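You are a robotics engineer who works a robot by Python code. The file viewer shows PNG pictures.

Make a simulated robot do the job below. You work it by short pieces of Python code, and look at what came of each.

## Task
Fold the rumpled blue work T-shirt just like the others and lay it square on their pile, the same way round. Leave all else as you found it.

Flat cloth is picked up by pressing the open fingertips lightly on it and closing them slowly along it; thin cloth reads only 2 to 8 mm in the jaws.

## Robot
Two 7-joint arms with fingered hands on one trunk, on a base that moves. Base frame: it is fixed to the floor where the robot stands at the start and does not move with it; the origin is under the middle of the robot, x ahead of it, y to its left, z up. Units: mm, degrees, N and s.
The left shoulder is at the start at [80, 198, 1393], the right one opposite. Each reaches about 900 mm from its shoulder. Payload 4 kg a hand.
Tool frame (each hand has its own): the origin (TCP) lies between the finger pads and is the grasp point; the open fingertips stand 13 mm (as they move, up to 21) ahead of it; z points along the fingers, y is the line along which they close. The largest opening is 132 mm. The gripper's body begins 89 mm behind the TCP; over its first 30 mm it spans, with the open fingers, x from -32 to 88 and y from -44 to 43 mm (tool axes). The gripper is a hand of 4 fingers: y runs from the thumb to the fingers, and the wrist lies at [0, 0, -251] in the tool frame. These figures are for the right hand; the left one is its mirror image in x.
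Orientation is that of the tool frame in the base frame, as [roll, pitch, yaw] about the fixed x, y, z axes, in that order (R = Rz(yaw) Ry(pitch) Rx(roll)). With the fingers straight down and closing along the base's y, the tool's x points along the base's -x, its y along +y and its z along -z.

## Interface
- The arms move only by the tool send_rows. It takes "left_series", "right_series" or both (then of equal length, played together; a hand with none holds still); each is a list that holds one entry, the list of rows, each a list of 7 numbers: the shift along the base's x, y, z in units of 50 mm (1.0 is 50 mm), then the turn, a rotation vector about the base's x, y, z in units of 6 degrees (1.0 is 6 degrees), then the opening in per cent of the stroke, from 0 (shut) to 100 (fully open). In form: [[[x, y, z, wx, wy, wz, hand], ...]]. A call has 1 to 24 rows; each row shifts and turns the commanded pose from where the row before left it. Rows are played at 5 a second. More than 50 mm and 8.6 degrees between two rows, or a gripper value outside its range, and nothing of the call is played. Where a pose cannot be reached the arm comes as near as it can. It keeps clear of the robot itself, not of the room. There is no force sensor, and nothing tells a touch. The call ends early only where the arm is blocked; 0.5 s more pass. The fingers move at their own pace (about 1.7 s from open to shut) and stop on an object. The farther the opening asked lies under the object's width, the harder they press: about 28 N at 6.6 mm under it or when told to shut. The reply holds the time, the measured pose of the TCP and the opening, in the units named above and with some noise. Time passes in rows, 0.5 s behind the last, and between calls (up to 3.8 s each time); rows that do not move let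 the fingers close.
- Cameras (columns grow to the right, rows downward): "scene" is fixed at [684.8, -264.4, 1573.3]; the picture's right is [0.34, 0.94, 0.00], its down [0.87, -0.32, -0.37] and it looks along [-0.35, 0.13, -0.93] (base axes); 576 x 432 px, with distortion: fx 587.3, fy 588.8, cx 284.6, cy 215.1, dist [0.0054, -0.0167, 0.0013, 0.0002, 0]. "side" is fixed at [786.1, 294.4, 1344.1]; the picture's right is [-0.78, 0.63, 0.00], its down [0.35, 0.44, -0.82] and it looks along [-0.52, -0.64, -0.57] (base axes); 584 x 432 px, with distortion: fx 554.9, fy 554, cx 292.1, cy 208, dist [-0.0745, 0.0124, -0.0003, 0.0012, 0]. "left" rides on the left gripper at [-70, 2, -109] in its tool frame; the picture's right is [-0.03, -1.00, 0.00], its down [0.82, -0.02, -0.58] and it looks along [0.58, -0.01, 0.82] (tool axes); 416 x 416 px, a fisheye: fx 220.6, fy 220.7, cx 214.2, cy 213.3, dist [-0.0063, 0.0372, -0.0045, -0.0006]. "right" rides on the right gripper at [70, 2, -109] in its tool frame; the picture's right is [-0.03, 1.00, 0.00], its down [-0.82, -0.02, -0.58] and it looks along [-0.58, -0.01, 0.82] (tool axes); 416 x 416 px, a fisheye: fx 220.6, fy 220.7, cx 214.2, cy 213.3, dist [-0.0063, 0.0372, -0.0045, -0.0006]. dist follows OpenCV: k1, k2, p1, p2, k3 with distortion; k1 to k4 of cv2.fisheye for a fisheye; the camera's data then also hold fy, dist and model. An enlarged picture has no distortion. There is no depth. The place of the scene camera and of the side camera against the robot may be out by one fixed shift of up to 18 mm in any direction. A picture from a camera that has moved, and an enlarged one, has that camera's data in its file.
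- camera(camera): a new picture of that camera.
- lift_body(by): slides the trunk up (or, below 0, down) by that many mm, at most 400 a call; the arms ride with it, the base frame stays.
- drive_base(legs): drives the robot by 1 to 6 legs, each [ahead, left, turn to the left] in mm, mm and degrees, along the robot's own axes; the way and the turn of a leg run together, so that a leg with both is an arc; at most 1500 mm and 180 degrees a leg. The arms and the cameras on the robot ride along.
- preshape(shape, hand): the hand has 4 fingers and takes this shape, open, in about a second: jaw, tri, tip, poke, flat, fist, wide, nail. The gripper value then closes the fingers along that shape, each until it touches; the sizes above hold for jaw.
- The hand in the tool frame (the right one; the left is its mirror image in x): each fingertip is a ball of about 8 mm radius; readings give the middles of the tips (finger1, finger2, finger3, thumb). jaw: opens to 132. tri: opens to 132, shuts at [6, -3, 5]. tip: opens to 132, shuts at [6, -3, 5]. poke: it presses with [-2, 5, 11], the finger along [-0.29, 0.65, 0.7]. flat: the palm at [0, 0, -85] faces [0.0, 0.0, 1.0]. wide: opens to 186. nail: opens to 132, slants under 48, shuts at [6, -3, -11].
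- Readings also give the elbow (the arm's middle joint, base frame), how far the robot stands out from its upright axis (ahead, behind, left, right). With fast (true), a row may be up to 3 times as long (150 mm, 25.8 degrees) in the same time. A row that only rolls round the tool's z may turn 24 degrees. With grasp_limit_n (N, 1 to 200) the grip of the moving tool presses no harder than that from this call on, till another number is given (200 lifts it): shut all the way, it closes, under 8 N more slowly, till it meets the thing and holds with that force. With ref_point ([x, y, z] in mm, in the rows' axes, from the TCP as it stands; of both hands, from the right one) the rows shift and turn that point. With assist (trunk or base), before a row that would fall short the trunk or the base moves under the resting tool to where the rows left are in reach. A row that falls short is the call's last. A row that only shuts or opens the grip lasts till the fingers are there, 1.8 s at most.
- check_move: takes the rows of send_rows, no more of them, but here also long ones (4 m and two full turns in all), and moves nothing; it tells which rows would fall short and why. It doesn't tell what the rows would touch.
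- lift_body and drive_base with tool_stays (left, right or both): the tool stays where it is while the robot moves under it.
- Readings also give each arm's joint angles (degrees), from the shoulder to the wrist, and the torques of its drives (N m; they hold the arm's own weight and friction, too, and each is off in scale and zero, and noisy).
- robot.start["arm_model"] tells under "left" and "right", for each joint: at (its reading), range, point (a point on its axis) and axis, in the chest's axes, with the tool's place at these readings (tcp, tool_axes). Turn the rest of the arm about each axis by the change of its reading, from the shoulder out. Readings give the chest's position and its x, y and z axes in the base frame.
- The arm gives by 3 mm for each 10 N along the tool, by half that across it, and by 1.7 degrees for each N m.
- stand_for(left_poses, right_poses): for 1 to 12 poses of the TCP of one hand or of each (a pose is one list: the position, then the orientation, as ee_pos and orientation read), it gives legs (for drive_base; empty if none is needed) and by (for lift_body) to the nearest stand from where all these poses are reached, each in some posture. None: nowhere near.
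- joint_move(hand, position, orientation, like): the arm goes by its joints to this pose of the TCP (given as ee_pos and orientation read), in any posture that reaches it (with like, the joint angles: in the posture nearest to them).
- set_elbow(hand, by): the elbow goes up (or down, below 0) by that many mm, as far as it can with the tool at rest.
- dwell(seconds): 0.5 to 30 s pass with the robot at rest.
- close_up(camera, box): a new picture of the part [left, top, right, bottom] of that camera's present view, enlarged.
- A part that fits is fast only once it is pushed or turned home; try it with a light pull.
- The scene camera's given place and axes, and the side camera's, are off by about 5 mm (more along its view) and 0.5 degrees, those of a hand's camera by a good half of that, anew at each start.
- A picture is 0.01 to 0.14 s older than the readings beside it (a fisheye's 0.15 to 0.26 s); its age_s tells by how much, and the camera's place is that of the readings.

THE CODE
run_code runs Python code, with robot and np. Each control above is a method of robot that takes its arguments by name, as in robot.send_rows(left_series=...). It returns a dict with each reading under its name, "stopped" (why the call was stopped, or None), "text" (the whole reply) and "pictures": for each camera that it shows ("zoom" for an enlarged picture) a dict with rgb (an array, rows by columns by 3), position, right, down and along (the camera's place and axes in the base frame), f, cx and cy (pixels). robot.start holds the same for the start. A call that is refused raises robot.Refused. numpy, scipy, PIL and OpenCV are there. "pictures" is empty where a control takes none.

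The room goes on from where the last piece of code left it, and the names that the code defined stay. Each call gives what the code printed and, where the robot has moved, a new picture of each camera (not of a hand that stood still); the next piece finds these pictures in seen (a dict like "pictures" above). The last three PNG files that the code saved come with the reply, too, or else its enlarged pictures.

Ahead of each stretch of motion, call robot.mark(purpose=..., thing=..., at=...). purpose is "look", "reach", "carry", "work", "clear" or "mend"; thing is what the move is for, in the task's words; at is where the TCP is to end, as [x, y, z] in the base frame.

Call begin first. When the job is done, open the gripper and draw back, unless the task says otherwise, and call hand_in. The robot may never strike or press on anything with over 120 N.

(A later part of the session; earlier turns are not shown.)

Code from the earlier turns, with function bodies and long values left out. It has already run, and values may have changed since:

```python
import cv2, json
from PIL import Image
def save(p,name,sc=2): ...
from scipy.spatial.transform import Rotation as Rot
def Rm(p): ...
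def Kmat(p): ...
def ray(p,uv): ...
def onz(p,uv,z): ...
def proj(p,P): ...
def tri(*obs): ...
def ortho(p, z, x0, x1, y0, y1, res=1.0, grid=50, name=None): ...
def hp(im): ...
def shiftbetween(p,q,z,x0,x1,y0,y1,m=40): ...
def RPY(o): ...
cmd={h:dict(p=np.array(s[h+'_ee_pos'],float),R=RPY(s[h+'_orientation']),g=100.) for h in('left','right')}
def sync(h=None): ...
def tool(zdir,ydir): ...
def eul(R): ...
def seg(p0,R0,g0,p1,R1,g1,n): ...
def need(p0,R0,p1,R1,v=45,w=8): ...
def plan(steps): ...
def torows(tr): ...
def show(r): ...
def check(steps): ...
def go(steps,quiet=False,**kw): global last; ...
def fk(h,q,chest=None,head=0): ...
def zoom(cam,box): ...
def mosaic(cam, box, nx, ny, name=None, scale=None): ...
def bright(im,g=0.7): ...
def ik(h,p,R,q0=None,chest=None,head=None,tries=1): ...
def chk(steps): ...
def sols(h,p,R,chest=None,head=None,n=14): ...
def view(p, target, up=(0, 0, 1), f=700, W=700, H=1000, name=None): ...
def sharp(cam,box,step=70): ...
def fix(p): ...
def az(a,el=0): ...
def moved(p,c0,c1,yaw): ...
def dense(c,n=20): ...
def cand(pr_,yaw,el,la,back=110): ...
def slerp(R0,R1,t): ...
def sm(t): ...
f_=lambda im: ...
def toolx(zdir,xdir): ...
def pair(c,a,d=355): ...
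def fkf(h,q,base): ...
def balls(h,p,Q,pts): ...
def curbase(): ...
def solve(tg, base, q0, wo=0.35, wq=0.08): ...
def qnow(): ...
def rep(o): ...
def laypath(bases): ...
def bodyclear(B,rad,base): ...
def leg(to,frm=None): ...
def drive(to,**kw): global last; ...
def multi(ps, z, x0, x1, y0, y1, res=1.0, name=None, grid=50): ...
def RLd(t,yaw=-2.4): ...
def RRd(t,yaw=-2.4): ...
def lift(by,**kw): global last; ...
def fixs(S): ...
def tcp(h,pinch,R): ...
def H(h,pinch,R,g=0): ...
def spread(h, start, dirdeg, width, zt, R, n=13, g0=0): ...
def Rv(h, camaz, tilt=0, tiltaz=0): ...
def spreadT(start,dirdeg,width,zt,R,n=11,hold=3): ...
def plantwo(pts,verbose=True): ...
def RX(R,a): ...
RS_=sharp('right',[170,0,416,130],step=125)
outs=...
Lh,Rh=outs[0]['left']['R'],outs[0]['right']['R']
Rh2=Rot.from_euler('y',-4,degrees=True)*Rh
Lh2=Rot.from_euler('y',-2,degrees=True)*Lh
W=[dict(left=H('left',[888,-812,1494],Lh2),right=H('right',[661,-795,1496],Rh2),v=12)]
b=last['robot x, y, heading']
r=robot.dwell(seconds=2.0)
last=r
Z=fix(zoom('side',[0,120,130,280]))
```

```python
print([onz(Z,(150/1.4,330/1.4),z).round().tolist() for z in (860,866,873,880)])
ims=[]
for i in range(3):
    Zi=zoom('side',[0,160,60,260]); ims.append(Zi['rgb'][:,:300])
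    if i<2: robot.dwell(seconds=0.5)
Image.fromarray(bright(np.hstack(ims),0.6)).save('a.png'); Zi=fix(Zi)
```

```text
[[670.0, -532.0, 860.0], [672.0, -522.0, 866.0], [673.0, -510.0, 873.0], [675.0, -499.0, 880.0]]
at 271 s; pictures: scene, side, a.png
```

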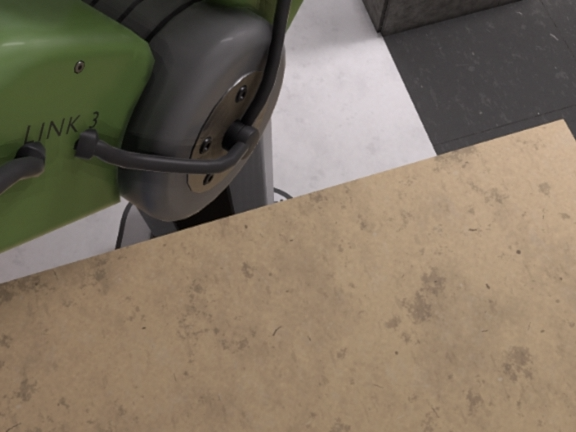

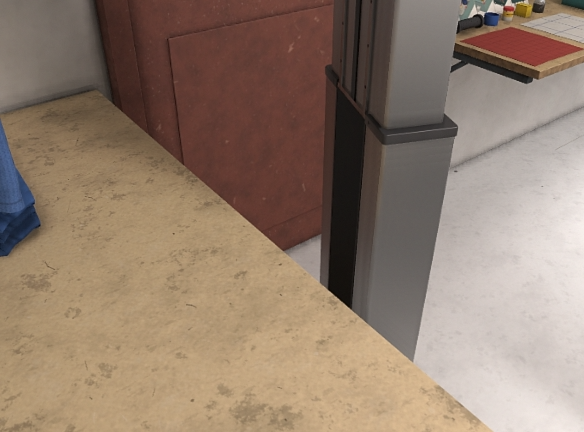

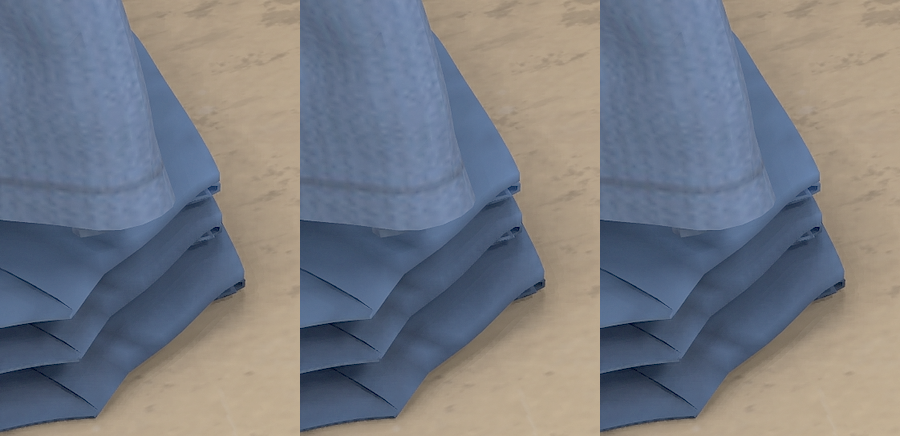

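```python
cmd['left']['g']=cmd['right']['g']=0
robot.mark(purpose='carry',thing='T-shirt: lay its lower half on the pile',at=[670,-915,1125])
W=[dict(left=H('left',[877,-582,1480],Lh),right=H('right',[650,-565,1483],Rh2),v=10),
   dict(left=H('left',[880,-640,1440],RLd(46,0)),right=H('right',[653,-623,1443],RRd(64,0)),v=16),
   dict(left=H('left',[883,-705,1378],RLd(43,0)),right=H('right',[656,-688,1380],RRd(55,0)),v=18)]
assert chk(W); r=go(W)
Z=fix(zoom('side',[0,120,130,280])); Image.fromarray(bright(cv2.resize(Z['rgb'],None,fx=1.4,fy=1.4,interpolation=cv2.INTER_CUBIC),0.6)).save('a.png')
for y in (-530,-560,-590): print(y,[(z,(proj(Z,[648,y,z])*1.4).round().tolist()) for z in (860,)])
```

```text
13 rows: every row is in reach
left [893.9, -705.0, 1390.5] [-179.9, -43.1, 0.0] w 5.4 q [-36.6, 84.0, 15.7, 16.5, -0.5, -111.9, -1.4] elb [578.1, -444.7, 1475.9]
right [662.2, -687.0, 1395.8] [179.6, 55.1, 179.8] w 10.3 q [15.5, -2.6, 76.6, 95.4, 147.7, 158.3, 13.4] elb [382.5, -625.9, 1248.5]
base [271.6, -308.1, -24.6] chest [271.5, -310.5, 1427.7] t 274.6 stopped None
-530 [(860, [207.0, 314.0])]
-560 [(860, [184.0, 283.0])]
-590 [(860, [162.0, 254.0])]
at 275 s; pictures: scene, right, left, side, a.png
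```

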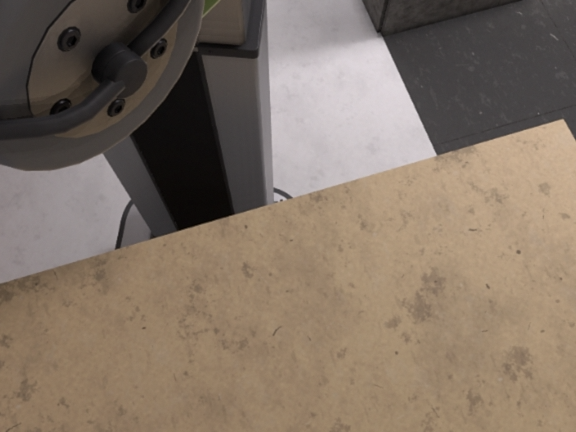

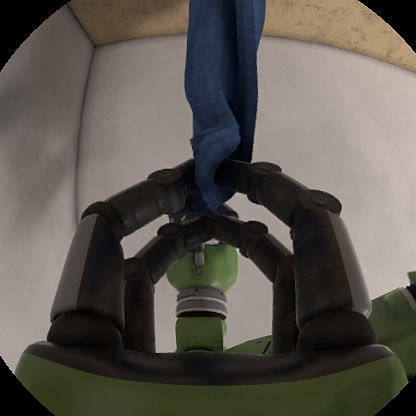

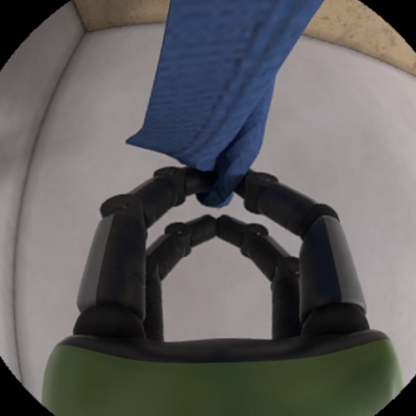

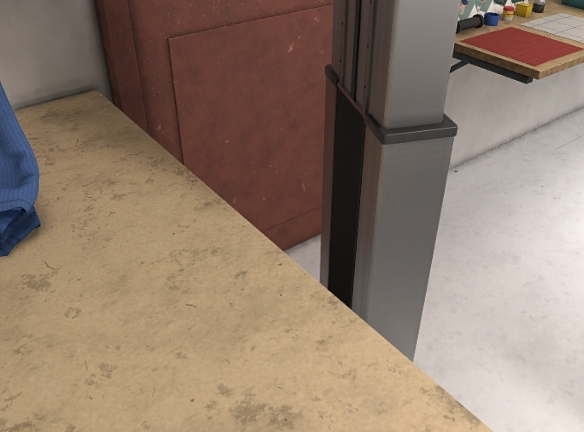

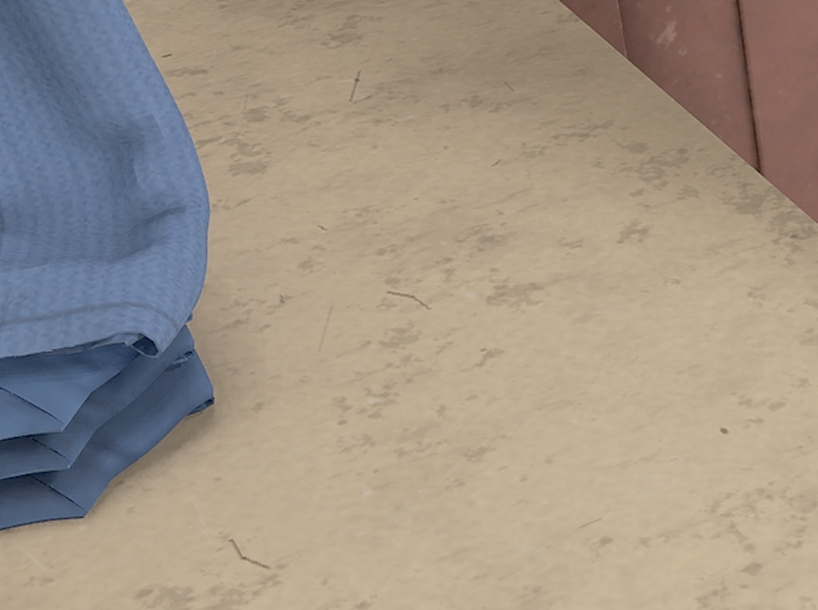

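```python
def hemview(name='a.png'):
    Z=fix(zoom('side',[0,130,110,270])); im=bright(cv2.resize(Z['rgb'],None,fx=1.3,fy=1.3,interpolation=cv2.INTER_CUBIC),0.6).copy()
    for x in (648,668):
        for y in (-520,-540,-560,-580,-600):
            u=(proj(Z,[x,y,860])*1.3).round().astype(int); cv2.circle(im,tuple(u),2,(255,255,0),-1)
            if x==648: cv2.putText(im,str(y),(u[0]+30,u[1]),0,0.4,(255,255,0),1)
    return im[:,:420]
b=last['robot x, y, heading']
r=drive([b[0],b[1]-195,b[2]],tool_stays='both'); cmd['left']['g']=cmd['right']['g']=0
i0=hemview()
W=[dict(left=H('left',[887,-775,1360],RLd(42,0)),right=H('right',[660,-758,1362],RRd(52,0)),v=14)]
assert chk(W); r=go(W); i1=hemview()
Image.fromarray(np.hstack([i0,i1])).save('a.png')
```

```text
left [895.4, -707.0, 1390.9] [-179.9, -43.2, 0.0] w 5.4 q [-32.6, 55.6, 46.3, 29.2, 9.0, -127.1, -4.4] elb [583.7, -488.0, 1400.5]
right [663.8, -688.4, 1395.5] [179.5, 55.1, 179.8] w 10.3 q [-0.9, -13.2, 84.7, 99.8, 132.2, 159.3, 16.2] elb [379.5, -652.2, 1245.8]
base [267.7, -385.3, -25.0] chest [271.0, -389.3, 1425.9] t 278.3 stopped None
6 rows: every row is in reach
left [898.5, -774.1, 1375.8] [180.0, -42.2, 0.0] w 5.3 q [-35.5, 76.7, 22.1, 19.0, 1.8, -113.6, -2.2] elb [584.6, -520.3, 1455.5]
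right [667.7, -757.2, 1380.1] [-179.8, 52.0, -179.7] w 10.3 q [11.8, -7.7, 80.3, 93.0, 144.3, 156.3, 12.9] elb [378.3, -687.8, 1247.3]
base [267.7, -385.1, -25.0] chest [271.5, -387.8, 1430.6] t 280.3 stopped None
at 280 s; pictures: scene, right, left, side, a.png
```

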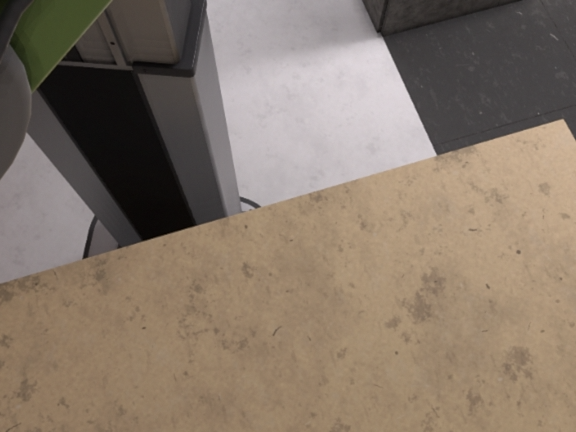

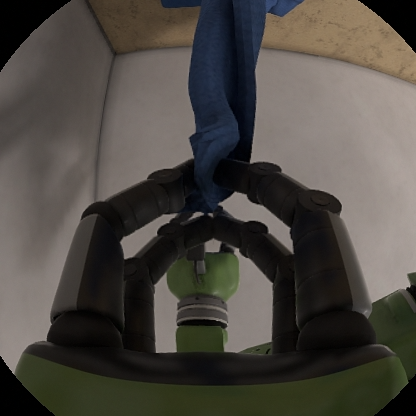

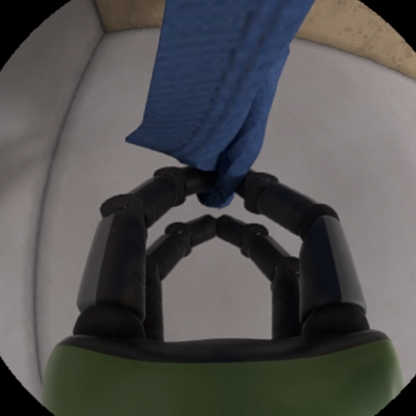

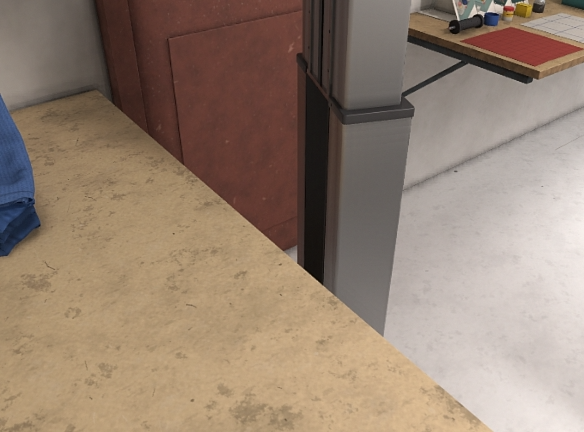

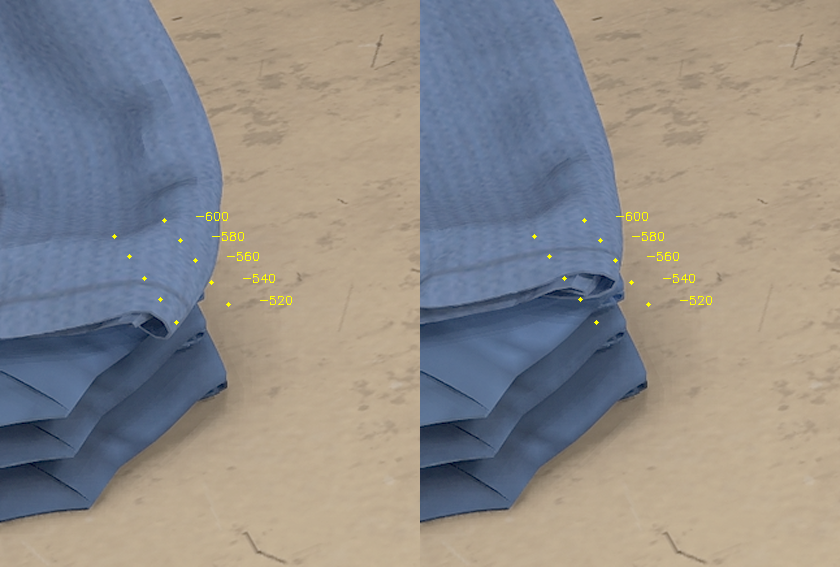

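```python
W=[dict(left=H('left',[887,-789,1360],RLd(42,0)),right=H('right',[660,-772,1362],RRd(52,0)),v=8),
   dict(left=H('left',[887,-805,1254],RLd(36,0)),right=H('right',[660,-788,1255],RRd(40,0)),v=20)]
assert chk(W); r=go(W,quiet=True); i0=hemview()
b=last['robot x, y, heading']
r=drive([b[0],b[1]-85,b[2]]); cmd['left']['g']=cmd['right']['g']=0
W=[dict(left=H('left',[886,-905,1130],RLd(32,0)),right=H('right',[659,-890,1130],RRd(32,0)),v=20)]
assert chk(W); r=go(W); i1=hemview()
RS_=sharp('right',[100,0,416,200],step=160)
Image.fromarray(np.hstack([i0,i1,multi([RS_],860,640,980,-960,-480,res=0.6,grid=20)[:i0.shape[0]]])).save('a.png')
```

```text
8 rows: left hand would fall short: row 8 (row 8: the arm is stretched; short by 9.0 mm and 1.0 degrees; no clear posture reaches the last pose from here; it does with the base 0.0 mm ahead and -100.0 to the left; it does with the tool turned by [-12.0, 0.0, -9.0] degrees about the base axes)
Traceback (most recent call last):
  File "code93", line 4, in <module>
    assert chk(W); r=go(W,quiet=True); i0=hemview()
           ~~~^^^
AssertionError
at 282 s; pictures: scene, side
```

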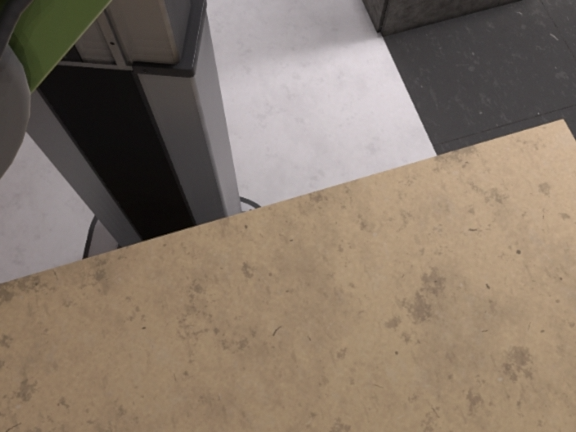

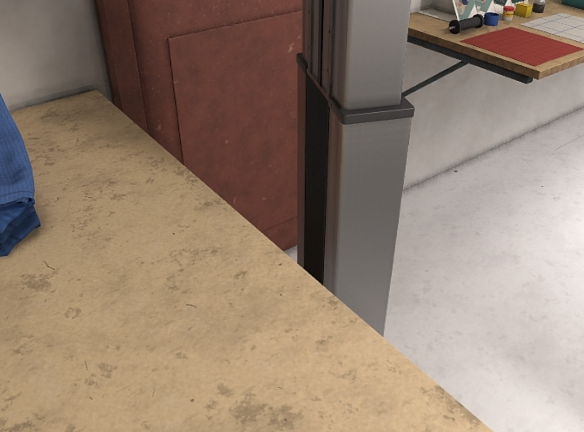

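```python
W=[dict(left=H('left',[887,-789,1360],RLd(42,0)),right=H('right',[660,-772,1362],RRd(52,0)),v=8),
   dict(left=H('left',[887,-789,1254],RX(RLd(37,0),-5)),right=H('right',[660,-772,1255],RRd(40,0)),v=20)]
assert chk(W); r=go(W,quiet=True); i0=hemview()
b=last['robot x, y, heading']
r=drive([b[0],b[1]-100,b[2]]); r=robot.dwell(seconds=0.8); last=r; sync(); cmd['left']['g']=cmd['right']['g']=0
W=[dict(left=H('left',[886,-898,1130],RX(RLd(33,0),-10)),right=H('right',[659,-883,1130],RRd(32,0)),v=20)]
assert chk(W); r=go(W); i1=hemview()
RS_=sharp('right',[100,0,416,200],step=160)
Image.fromarray(np.hstack([i0,i1,multi([RS_],860,640,985,-960,-480,res=0.6,grid=20)[:i0.shape[0]]])).save('a.png')
```

```text
8 rows: every row is in reach
left [901.1, -893.5, 1264.8] [173.9, -36.8, 3.6] w 5.3 q [-33.8, 64.0, 24.9, 22.9, 4.6, -105.0, -1.3] elb [591.6, -613.5, 1388.5]
right [672.8, -878.6, 1266.3] [179.7, 39.9, 179.6] w 10.2 q [9.3, -14.3, 73.6, 91.8, 139.7, 151.8, 9.3] elb [361.7, -767.2, 1214.1]
base [267.4, -487.6, -24.7] chest [272.8, -494.8, 1428.7] t 285.9 stopped None
7 rows: every row is in reach
left [901.1, -893.3, 1141.5] [168.1, -32.5, 6.6] w 5.3 q [-32.1, 54.6, 21.2, 26.4, 4.1, -91.2, -2.5] elb [595.8, -599.1, 1323.3]
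right [673.5, -880.3, 1142.6] [-179.7, 32.0, -180.0] w 10.2 q [8.0, -15.4, 57.1, 94.9, 144.9, 137.9, 14.2] elb [338.0, -748.3, 1161.2]
base [267.3, -487.2, -24.7] chest [271.9, -489.1, 1424.2] t 288.8 stopped None
at 289 s; pictures: scene, right, left, side, a.png
```

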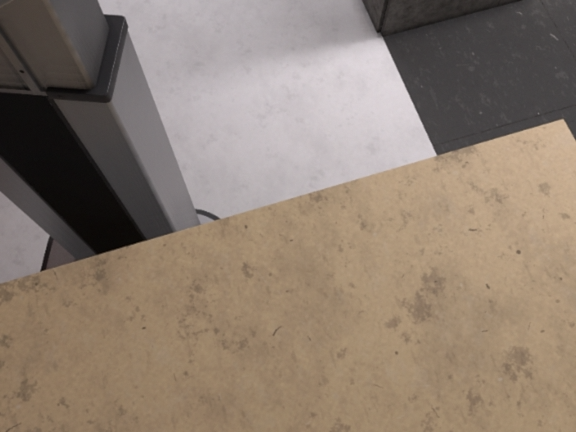

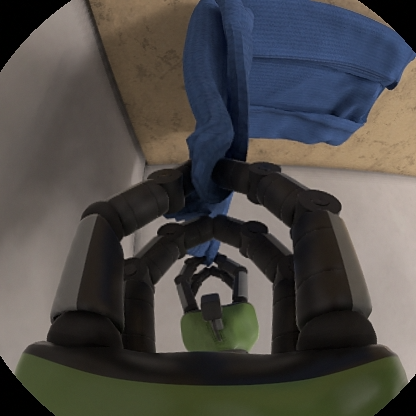

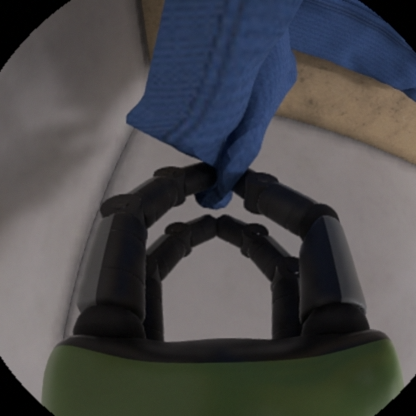

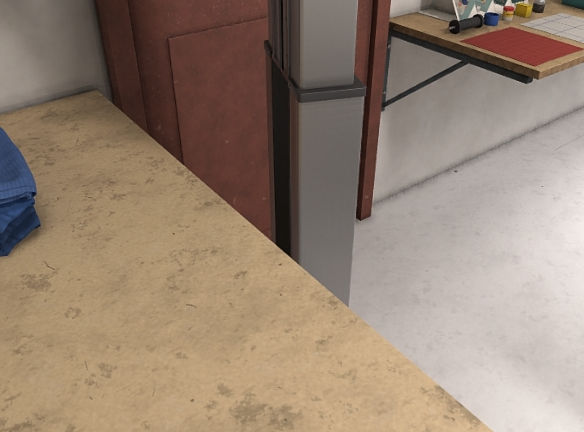

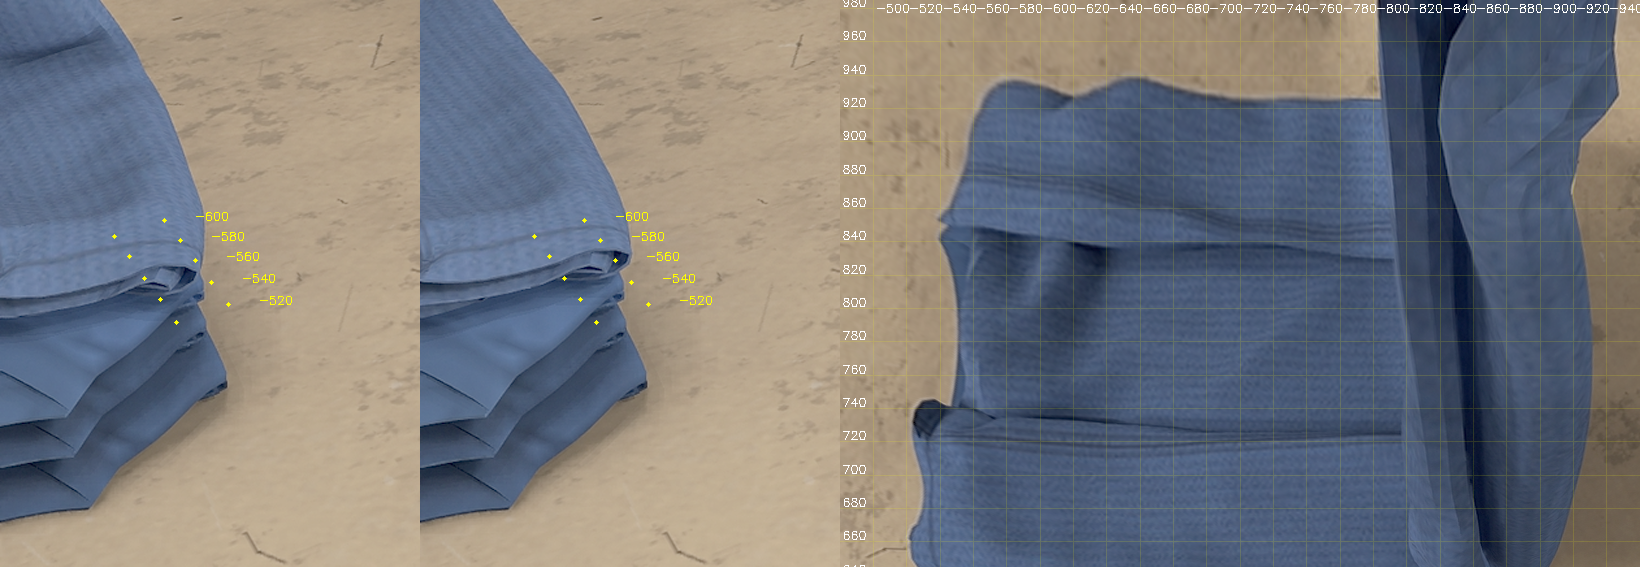

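```python
RS_=sharp('right',[290,15,416,160],step=50)
Va=view(RS_,[790,-590,862],up=(0,0,1),f=1700,W=1200,H=750); Image.fromarray(bright(Va['rgb'],0.55)).save('a.png')
```

```text
at 290 s; pictures: a.png
```

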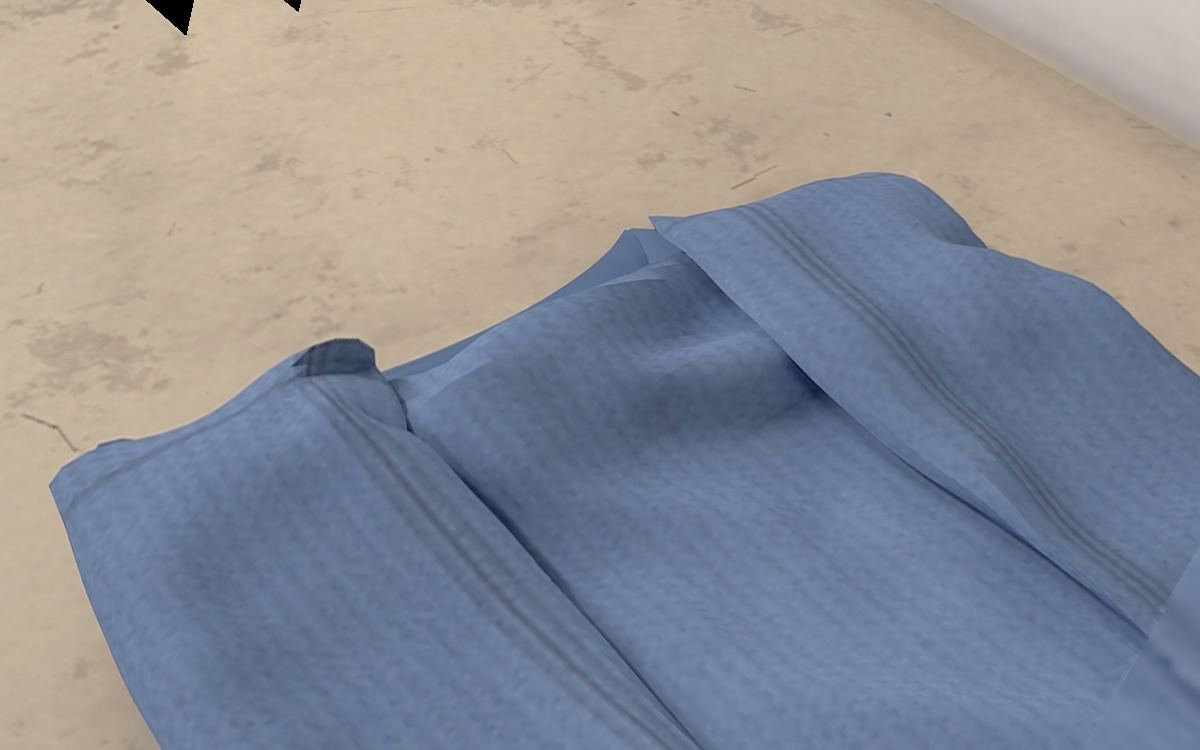

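```python
Z=zoom('side',[0,165,50,225]); Image.fromarray(bright(cv2.resize(Z['rgb'],None,fx=1.6,fy=1.6,interpolation=cv2.INTER_CUBIC),0.5)[:,:600]).save('a.png')
Z=fix(Z); print(Z['rgb'].shape)
```

```text
(436, 584, 3)
at 290 s; pictures: a.png
```

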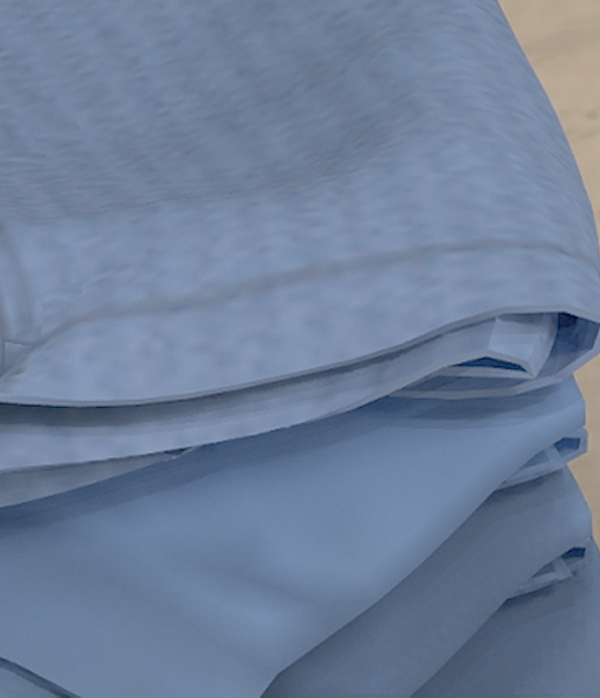

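```python
b0=curbase(); b0[3]=1428; b1=[b0[0],b0[1]+235,b0[2],b0[3]]
outs=plantwo([(b0,[900,-850,1330],[673,-833,1330],RLd(40,0),RRd(45,0)),(b0,[925,-800,1525],[698,-783,1525],RLd(50,0),RRd(60,0)),
 (b1,[882,-545,1500],[655,-528,1500],RLd(50,0),RRd(60,0))])
print(last['trunk travel left (down, up)'])
```

```text
l e0 d0 z[0.64, -0.0, -0.76] q[-33, 69, 28, 21, 5, -114, -4] | r e0 d3 z[0.74, -0.01, -0.67] q[5, -13, 82, 91, 141, 151, 17] gap 44
  l e0 d5 z[0.72, -0.03, -0.7] q[-29, 95, 20, 15, 6, -119, -11] | r e0 d8 z[0.92, 0.05, -0.39] q[0, 17, 83, 82, 144, 152, 29] gap 33
  l e0 d6 z[0.72, -0.07, -0.7] q[-31, 69, 54, 15, 11, -127, -9] | r e1 d11 z[0.94, 0.09, -0.34] q[3, 5, 84, 97, 150, 153, 32] gap 32
[-832.0, 8.0]
at 290 s; pictures: none, as the robot has not moved
```

```python
robot.mark(purpose='mend',thing='T-shirt: unroll the tucked hem and set it down again',at=[660,-520,1530])
W=[dict(left=H('left',[895,-862,1330],outs[0]['left']['R']),right=H('right',[668,-845,1330],outs[0]['right']['R']),v=25),
   dict(left=H('left',[920,-800,1524],outs[1]['left']['R']),right=H('right',[693,-783,1525],outs[1]['right']['R']),v=25)]
assert chk(W); r=go(W); robot.dwell(seconds=0.8)
b=last['robot x, y, heading']
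r=drive([b[0],b[1]+268,b[2]]); r=robot.dwell(seconds=1.5); last=r; sync(); show(r); cmd['left']['g']=cmd['right']['g']=0
Z=zoom('side',[0,130,90,250]); Image.fromarray(bright(cv2.resize(Z['rgb'],None,fx=1.3,fy=1.3,interpolation=cv2.INTER_CUBIC),0.55)[:,:500]).save('a.png')
```

```text
18 rows: every row is in reach
left [929.9, -798.5, 1539.0] [178.4, -45.6, 0.0] w 5.3 q [-29.5, 92.0, 25.7, 14.0, 6.5, -120.6, -10.7] elb [597.5, -584.2, 1540.6]
right [698.5, -781.7, 1543.9] [177.3, 67.4, -179.9] w 10.2 q [-0.3, 18.8, 82.7, 83.0, 139.5, 158.3, 24.3] elb [454.2, -789.6, 1333.1]
base [267.3, -487.1, -24.7] chest [272.2, -488.7, 1424.2] t 294.4 stopped None
left [931.4, -527.2, 1539.5] [178.1, -45.6, 0.0] w 5.3 q [-29.4, 91.8, 25.9, 14.0, 6.6, -120.7, -10.7] elb [602.1, -315.5, 1540.6]
right [698.3, -510.0, 1543.8] [177.7, 67.1, -179.9] w 10.2 q [-0.6, 18.5, 83.2, 82.8, 138.9, 158.4, 24.1] elb [454.3, -517.9, 1333.4]
base [271.2, -215.3, -24.9] chest [274.8, -217.7, 1424.0] t 297.8 stopped None
left [931.2, -532.4, 1538.4] [178.4, -45.8, -0.1] w 5.3 q [-29.5, 91.9, 25.8, 14.0, 6.5, -120.6, -10.7] elb [602.1, -315.5, 1540.6]
right [698.2, -512.6, 1543.7] [177.3, 67.3, 179.9] w 10.2 q [-0.5, 18.6, 83.1, 82.8, 139.0, 158.4, 24.2] elb [452.8, -518.3, 1331.8]
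base [271.3, -215.5, -25.0] chest [274.6, -220.6, 1423.4] t 299.4 stopped None
at 299 s; pictures: scene, right, left, side, a.png
```

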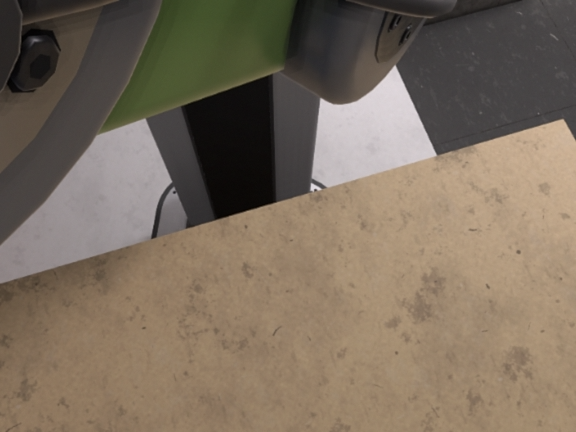

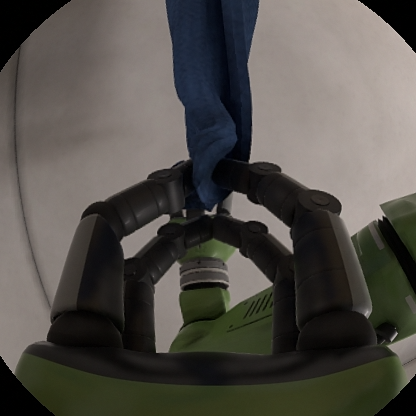

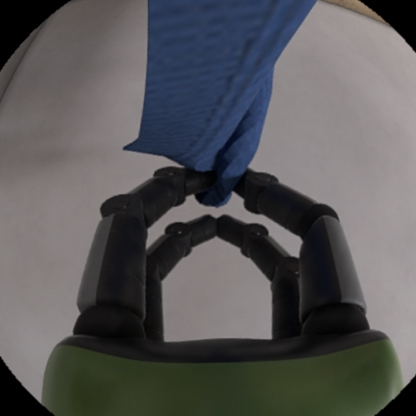

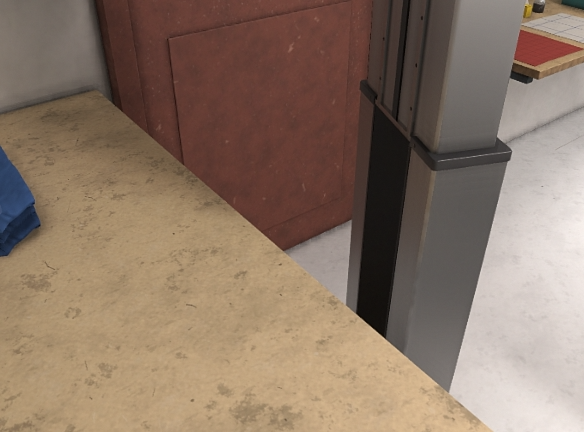

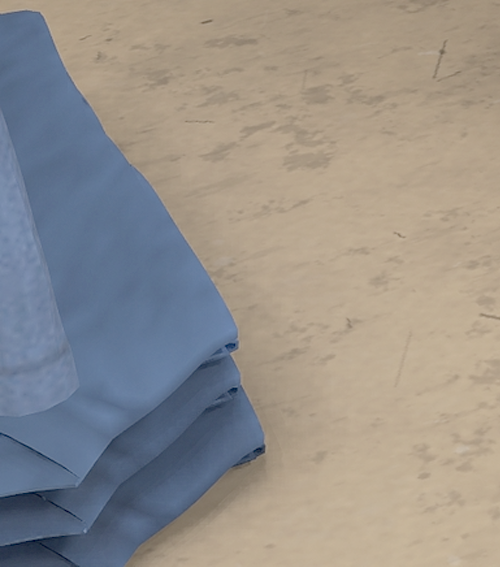

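```python
robot.mark(purpose='carry',thing='T-shirt: lay its lower half on the pile',at=[672,-885,1142])
L2,R2=outs[2]['left']['R'],outs[2]['right']['R']
W=[dict(left=H('left',[884,-535,1508],L2),right=H('right',[657,-518,1510],Rot.from_euler('y',-3,degrees=True)*R2),v=12),
   dict(left=H('left',[880,-612,1455],RLd(47,0)),right=H('right',[653,-595,1457],RRd(66,0)),v=14),
   dict(left=H('left',[883,-618,1403],RLd(44,0)),right=H('right',[656,-601,1405],RRd(58,0)),v=14)]
assert chk(W); r=go(W,quiet=True); i0=hemview()
b=last['robot x, y, heading']
r=drive([b[0],b[1]-110,b[2]]); r=robot.dwell(seconds=0.5); last=r; sync(); cmd['left']['g']=cmd['right']['g']=0; i1=hemview()
W=[dict(left=H('left',[886,-728,1304],RX(RLd(39,0),-4)),right=H('right',[659,-711,1305],RRd(45,0)),v=20)]
assert chk(W); r=go(W); i2=hemview()
RS_=sharp('right',[200,0,380,110],step=90); Va=view(RS_,[830,-580,862],up=(1,0,0),f=900,W=500,H=i0.shape[0])
Image.fromarray(np.hstack([i0[:,:330],i1[:,:330],i2[:,:330],bright(Va['rgb'],0.55)])).save('a.png')
```

```text
15 rows: every row is in reach
left [894.6, -731.1, 1416.8] [-179.9, -43.9, -0.1] w 2.9 q [-36.9, 88.3, 11.1, 20.1, 0.2, -114.7, -1.5] elb [582.8, -474.6, 1486.9]
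right [664.3, -718.4, 1419.5] [179.7, 57.9, 179.8] w 10.2 q [16.8, 3.9, 73.8, 96.2, 147.7, 161.2, 13.5] elb [396.3, -663.6, 1257.2]
base [269.3, -328.4, -25.0] chest [274.5, -338.1, 1424.6] t 305.8 stopped None
6 rows: every row is in reach
left [898.9, -725.7, 1316.4] [175.2, -39.0, 3.3] w 2.9 q [-34.8, 69.4, 20.5, 27.9, 5.4, -112.5, -0.6] elb [589.6, -462.1, 1405.7]
right [669.8, -709.4, 1321.1] [-179.9, 44.8, 179.9] w 10.2 q [11.0, -11.9, 79.5, 90.6, 138.7, 157.8, 7.1] elb [368.4, -618.3, 1231.8]
base [269.3, -327.9, -25.0] chest [273.8, -331.2, 1426.2] t 309.1 stopped None
at 310 s; pictures: scene, right, left, side, a.png
```

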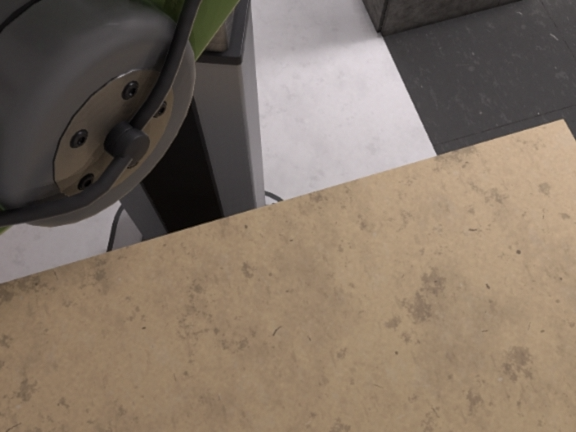

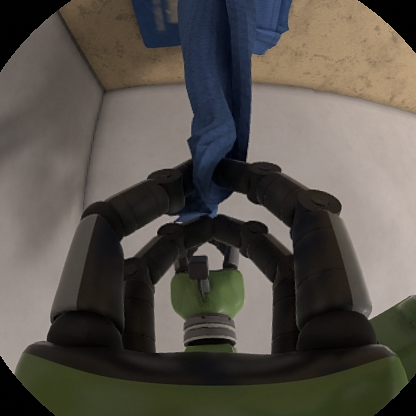

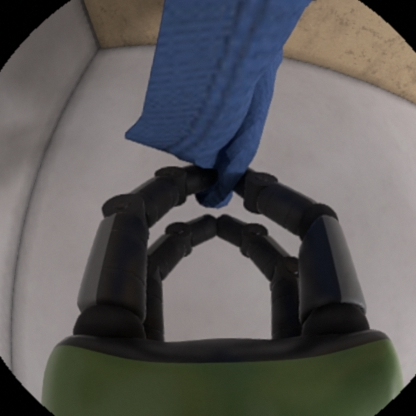

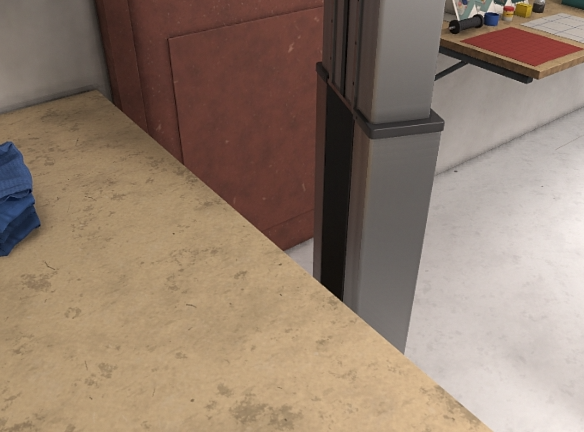

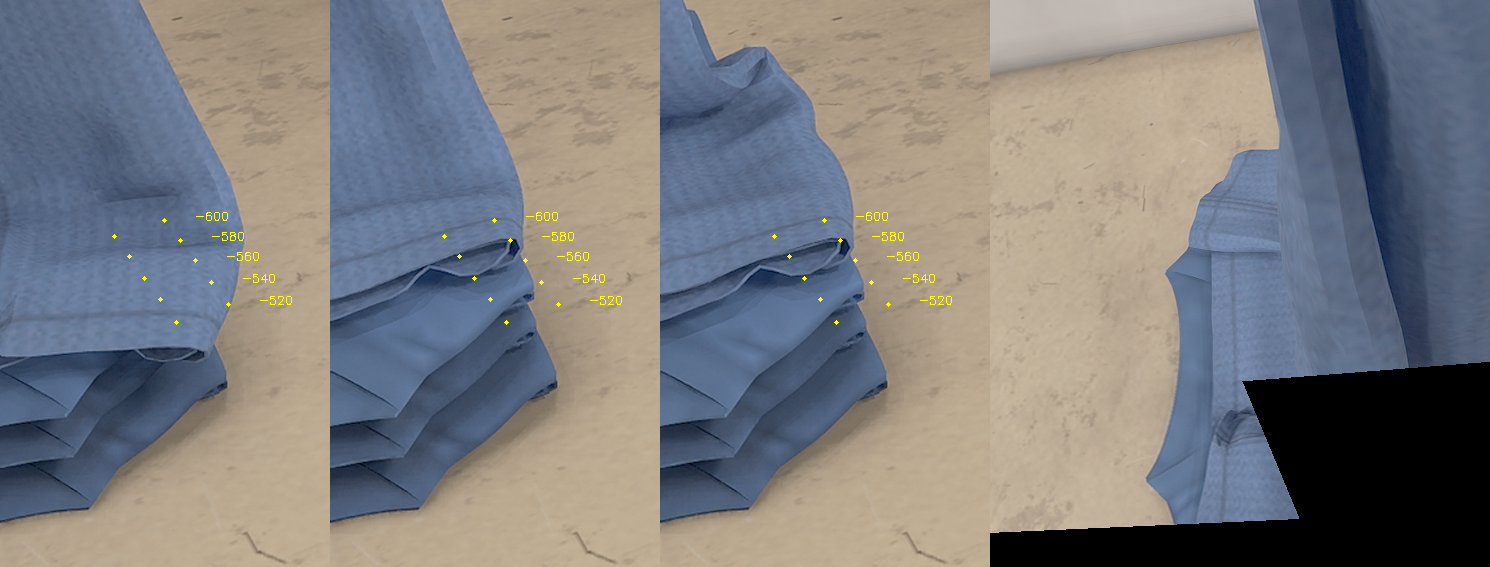

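```python
b=last['robot x, y, heading']
r=drive([b[0],b[1]-115,b[2]]); r=robot.dwell(seconds=0.5); last=r; sync(); cmd['left']['g']=cmd['right']['g']=0; i0=hemview()
y=cmd['right']['p'][1]
W=[dict(left=H('left',[886,y-17-10,1214],RX(RLd(35,0),-8)),right=H('right',[659,y-10,1215],RRd(37,0)),v=20)]
assert chk(W); r=go(W,quiet=True)
b=last['robot x, y, heading']
r=drive([b[0],b[1]-72,b[2]]); r=robot.dwell(seconds=0.5); last=r; sync(); cmd['left']['g']=cmd['right']['g']=0
W=[dict(left=H('left',[886,-918,1130],RX(RLd(33,0),-8)),right=H('right',[659,-903,1130],RRd(32,0)),v=20)]
assert chk(W); r=go(W); i1=hemview()
RS_=sharp('right',[160,0,416,170],step=85)
Image.fromarray(np.hstack([i0[:,:330],i1[:,:330],multi([RS_],864,640,985,-960,-480,res=0.6,grid=20)[:i0.shape[0]]])).save('a.png')
```

```text
left [898.0, -848.6, 1316.3] [175.2, -38.8, 3.2] w 2.9 q [-34.7, 69.6, 20.5, 27.7, 5.8, -112.6, -0.5] elb [591.5, -579.6, 1400.7]
right [668.4, -831.6, 1319.5] [179.9, 44.8, 179.8] w 10.2 q [11.0, -11.9, 79.5, 90.6, 138.7, 157.8, 7.2] elb [370.3, -735.5, 1229.4]
base [272.4, -446.0, -25.1] chest [275.2, -452.4, 1425.9] t 315.3 stopped None
5 rows: every row is in reach
left [898.1, -929.7, 1226.2] [170.5, -34.6, 5.1] w 2.9 q [-33.1, 60.0, 20.9, 31.5, 7.6, -104.1, -1.3] elb [595.2, -637.5, 1351.1]
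right [671.8, -915.5, 1226.9] [179.6, 36.9, 179.9] w 10.2 q [9.7, -14.1, 68.3, 93.0, 139.8, 150.4, 8.1] elb [355.3, -796.4, 1190.9]
base [269.4, -516.4, -24.8] chest [275.5, -526.6, 1427.3] t 319.3 stopped None
5 rows: every row is in reach
left [900.1, -918.0, 1143.4] [170.3, -32.7, 5.3] w 2.9 q [-32.2, 54.9, 17.5, 31.9, 5.2, -95.3, -2.6] elb [594.8, -630.4, 1312.7]
right [672.4, -903.5, 1141.8] [180.0, 32.1, -179.8] w 10.2 q [6.7, -15.6, 55.0, 97.7, 144.2, 138.3, 14.9] elb [336.2, -775.8, 1158.6]
base [268.9, -518.6, -24.8] chest [273.2, -520.9, 1425.6] t 321.5 stopped None
at 322 s; pictures: scene, right, left, side, a.png
```

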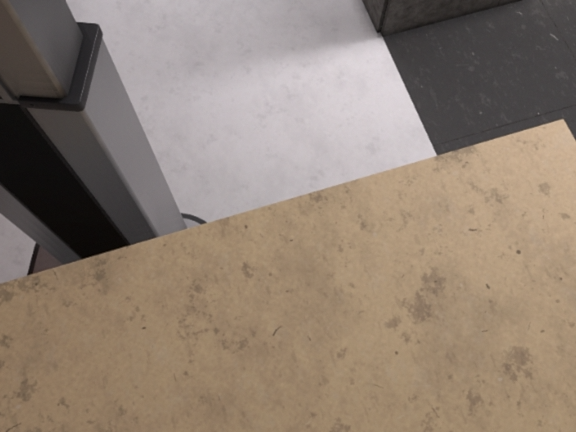

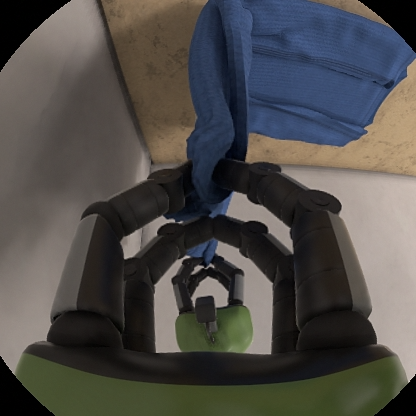

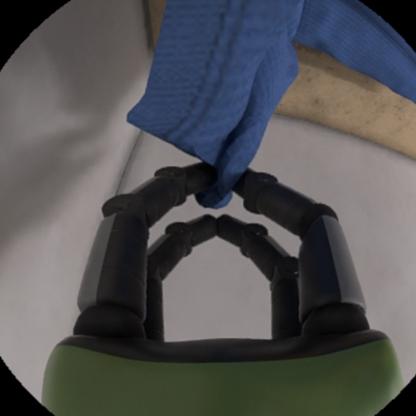

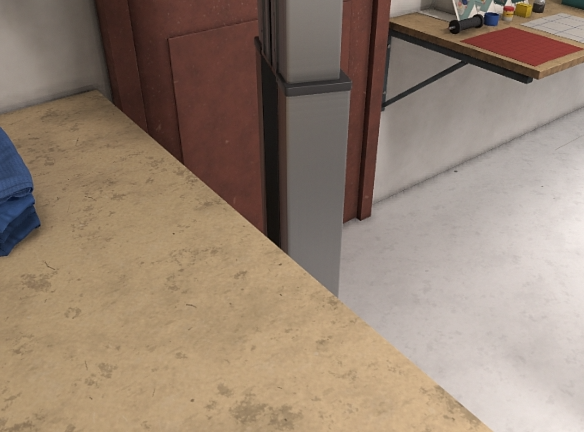

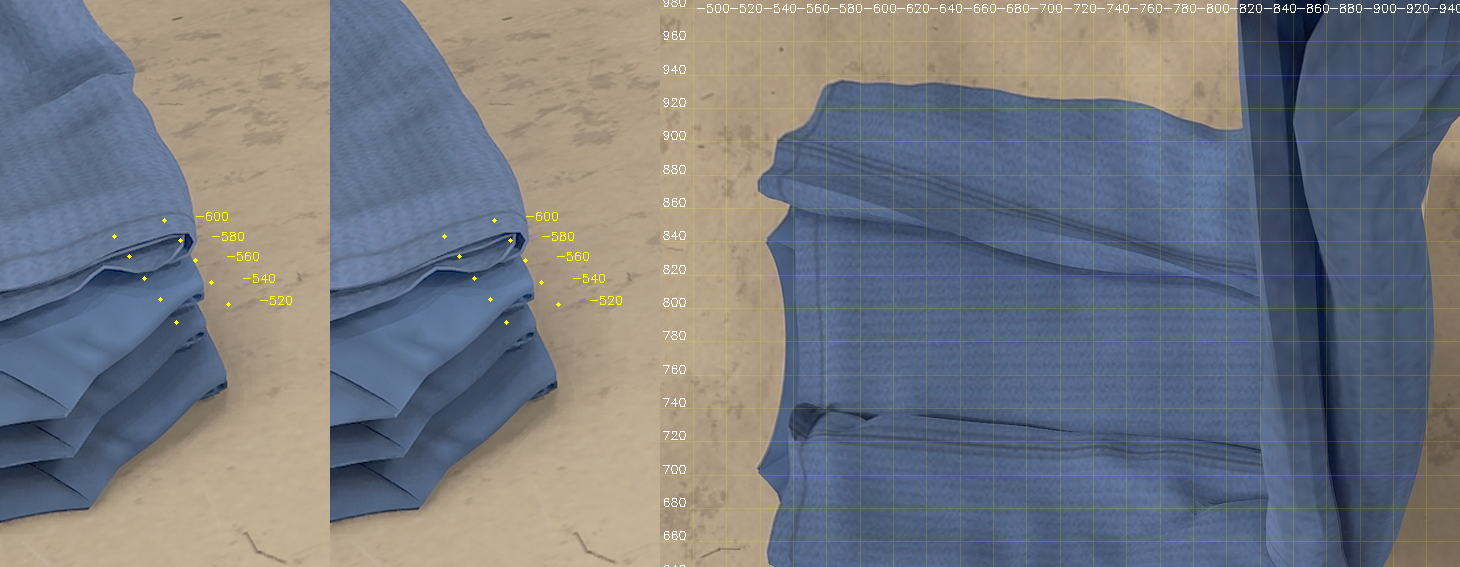

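```python
robot.mark(purpose='work',thing='T-shirt: fold the upper half back, print up',at=[682,-562,895])
W=[dict(left=H('left',[888,-850,1098],RX(RLd(32,0),-8)),right=H('right',[661,-838,1098],RX(RRd(31,0),-4)),v=22),
   dict(left=H('left',[891,-770,1032],RX(RLd(30,0),-12)),right=H('right',[664,-760,1032],RX(RRd(30,0),-8)),v=22)]
assert chk(W); r=go(W,quiet=True)
b=last['robot x, y, heading']
r=drive([b[0],b[1]+150,b[2]],tool_stays='both'); cmd['left']['g']=cmd['right']['g']=0
```

```text
9 rows: every row is in reach
left [906.4, -771.6, 1044.3] [166.5, -29.4, 6.8] w 3.6 q [-30.2, 56.7, 8.0, 25.3, 1.2, -75.8, -5.8] elb [603.4, -474.7, 1297.0]
right [678.2, -759.2, 1041.8] [-170.8, 29.9, -175.5] w 10.1 q [1.9, -16.3, 37.7, 101.7, 149.6, 113.0, 26.2] elb [304.3, -604.2, 1120.3]
base [274.5, -368.2, -25.1] chest [273.7, -371.7, 1425.6] t 329.2 stopped None
at 329 s; pictures: scene, right, left, side
```

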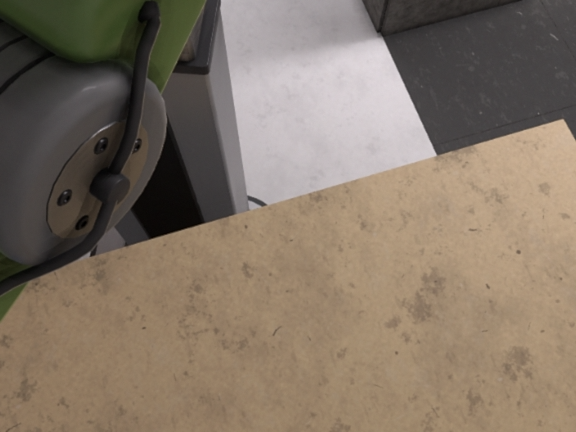

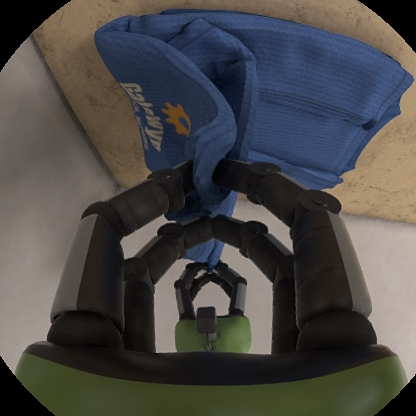

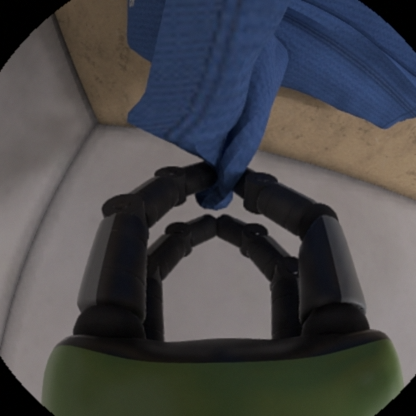

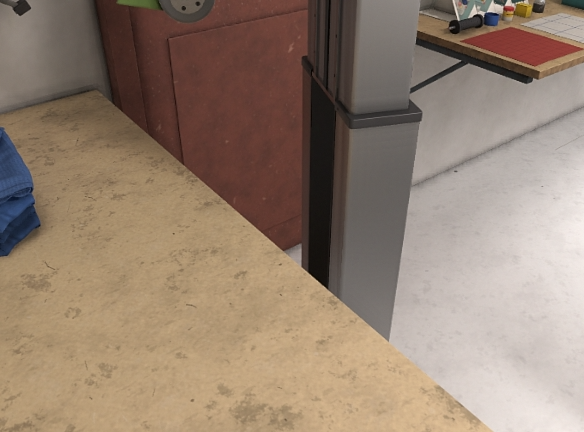

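```python
W=[dict(left=H('left',[894,-695,975],RX(RLd(29,0),-22)),right=H('right',[667,-686,975],RX(RRd(29,0),-18)),v=20),
   dict(left=H('left',[896,-622,928],RX(RLd(28,0),-32)),right=H('right',[669,-614,928],RX(RRd(28,0),-26)),v=20)]
assert chk(W); r=go(W)
RS_=sharp('right',[20,0,400,260],step=130); LL=sharp('left',[0,0,400,260],step=200)
Image.fromarray(np.hstack([multi([RS_],872,590,960,-960,-480,res=0.62,grid=20),cv2.resize(bright(LL['parts'][0]['rgb']),(597,597),interpolation=cv2.INTER_CUBIC)])).save('a.png')
```

```text
10 rows: every row is in reach
left [910.9, -613.7, 938.0] [144.6, -23.4, 15.7] w 3.6 q [-12.0, 8.4, 25.4, 60.6, 23.6, -62.1, -30.3] elb [544.1, -315.5, 1141.5]
right [684.6, -609.5, 939.1] [-151.2, 25.1, -167.0] w 9.9 q [-37.8, -17.5, 24.4, 96.3, 121.9, 95.2, 67.0] elb [265.3, -579.6, 1102.8]
base [274.5, -368.2, -25.1] chest [273.9, -368.5, 1427.0] t 331.7 stopped None
at 332 s; pictures: scene, right, left, side, a.png
```

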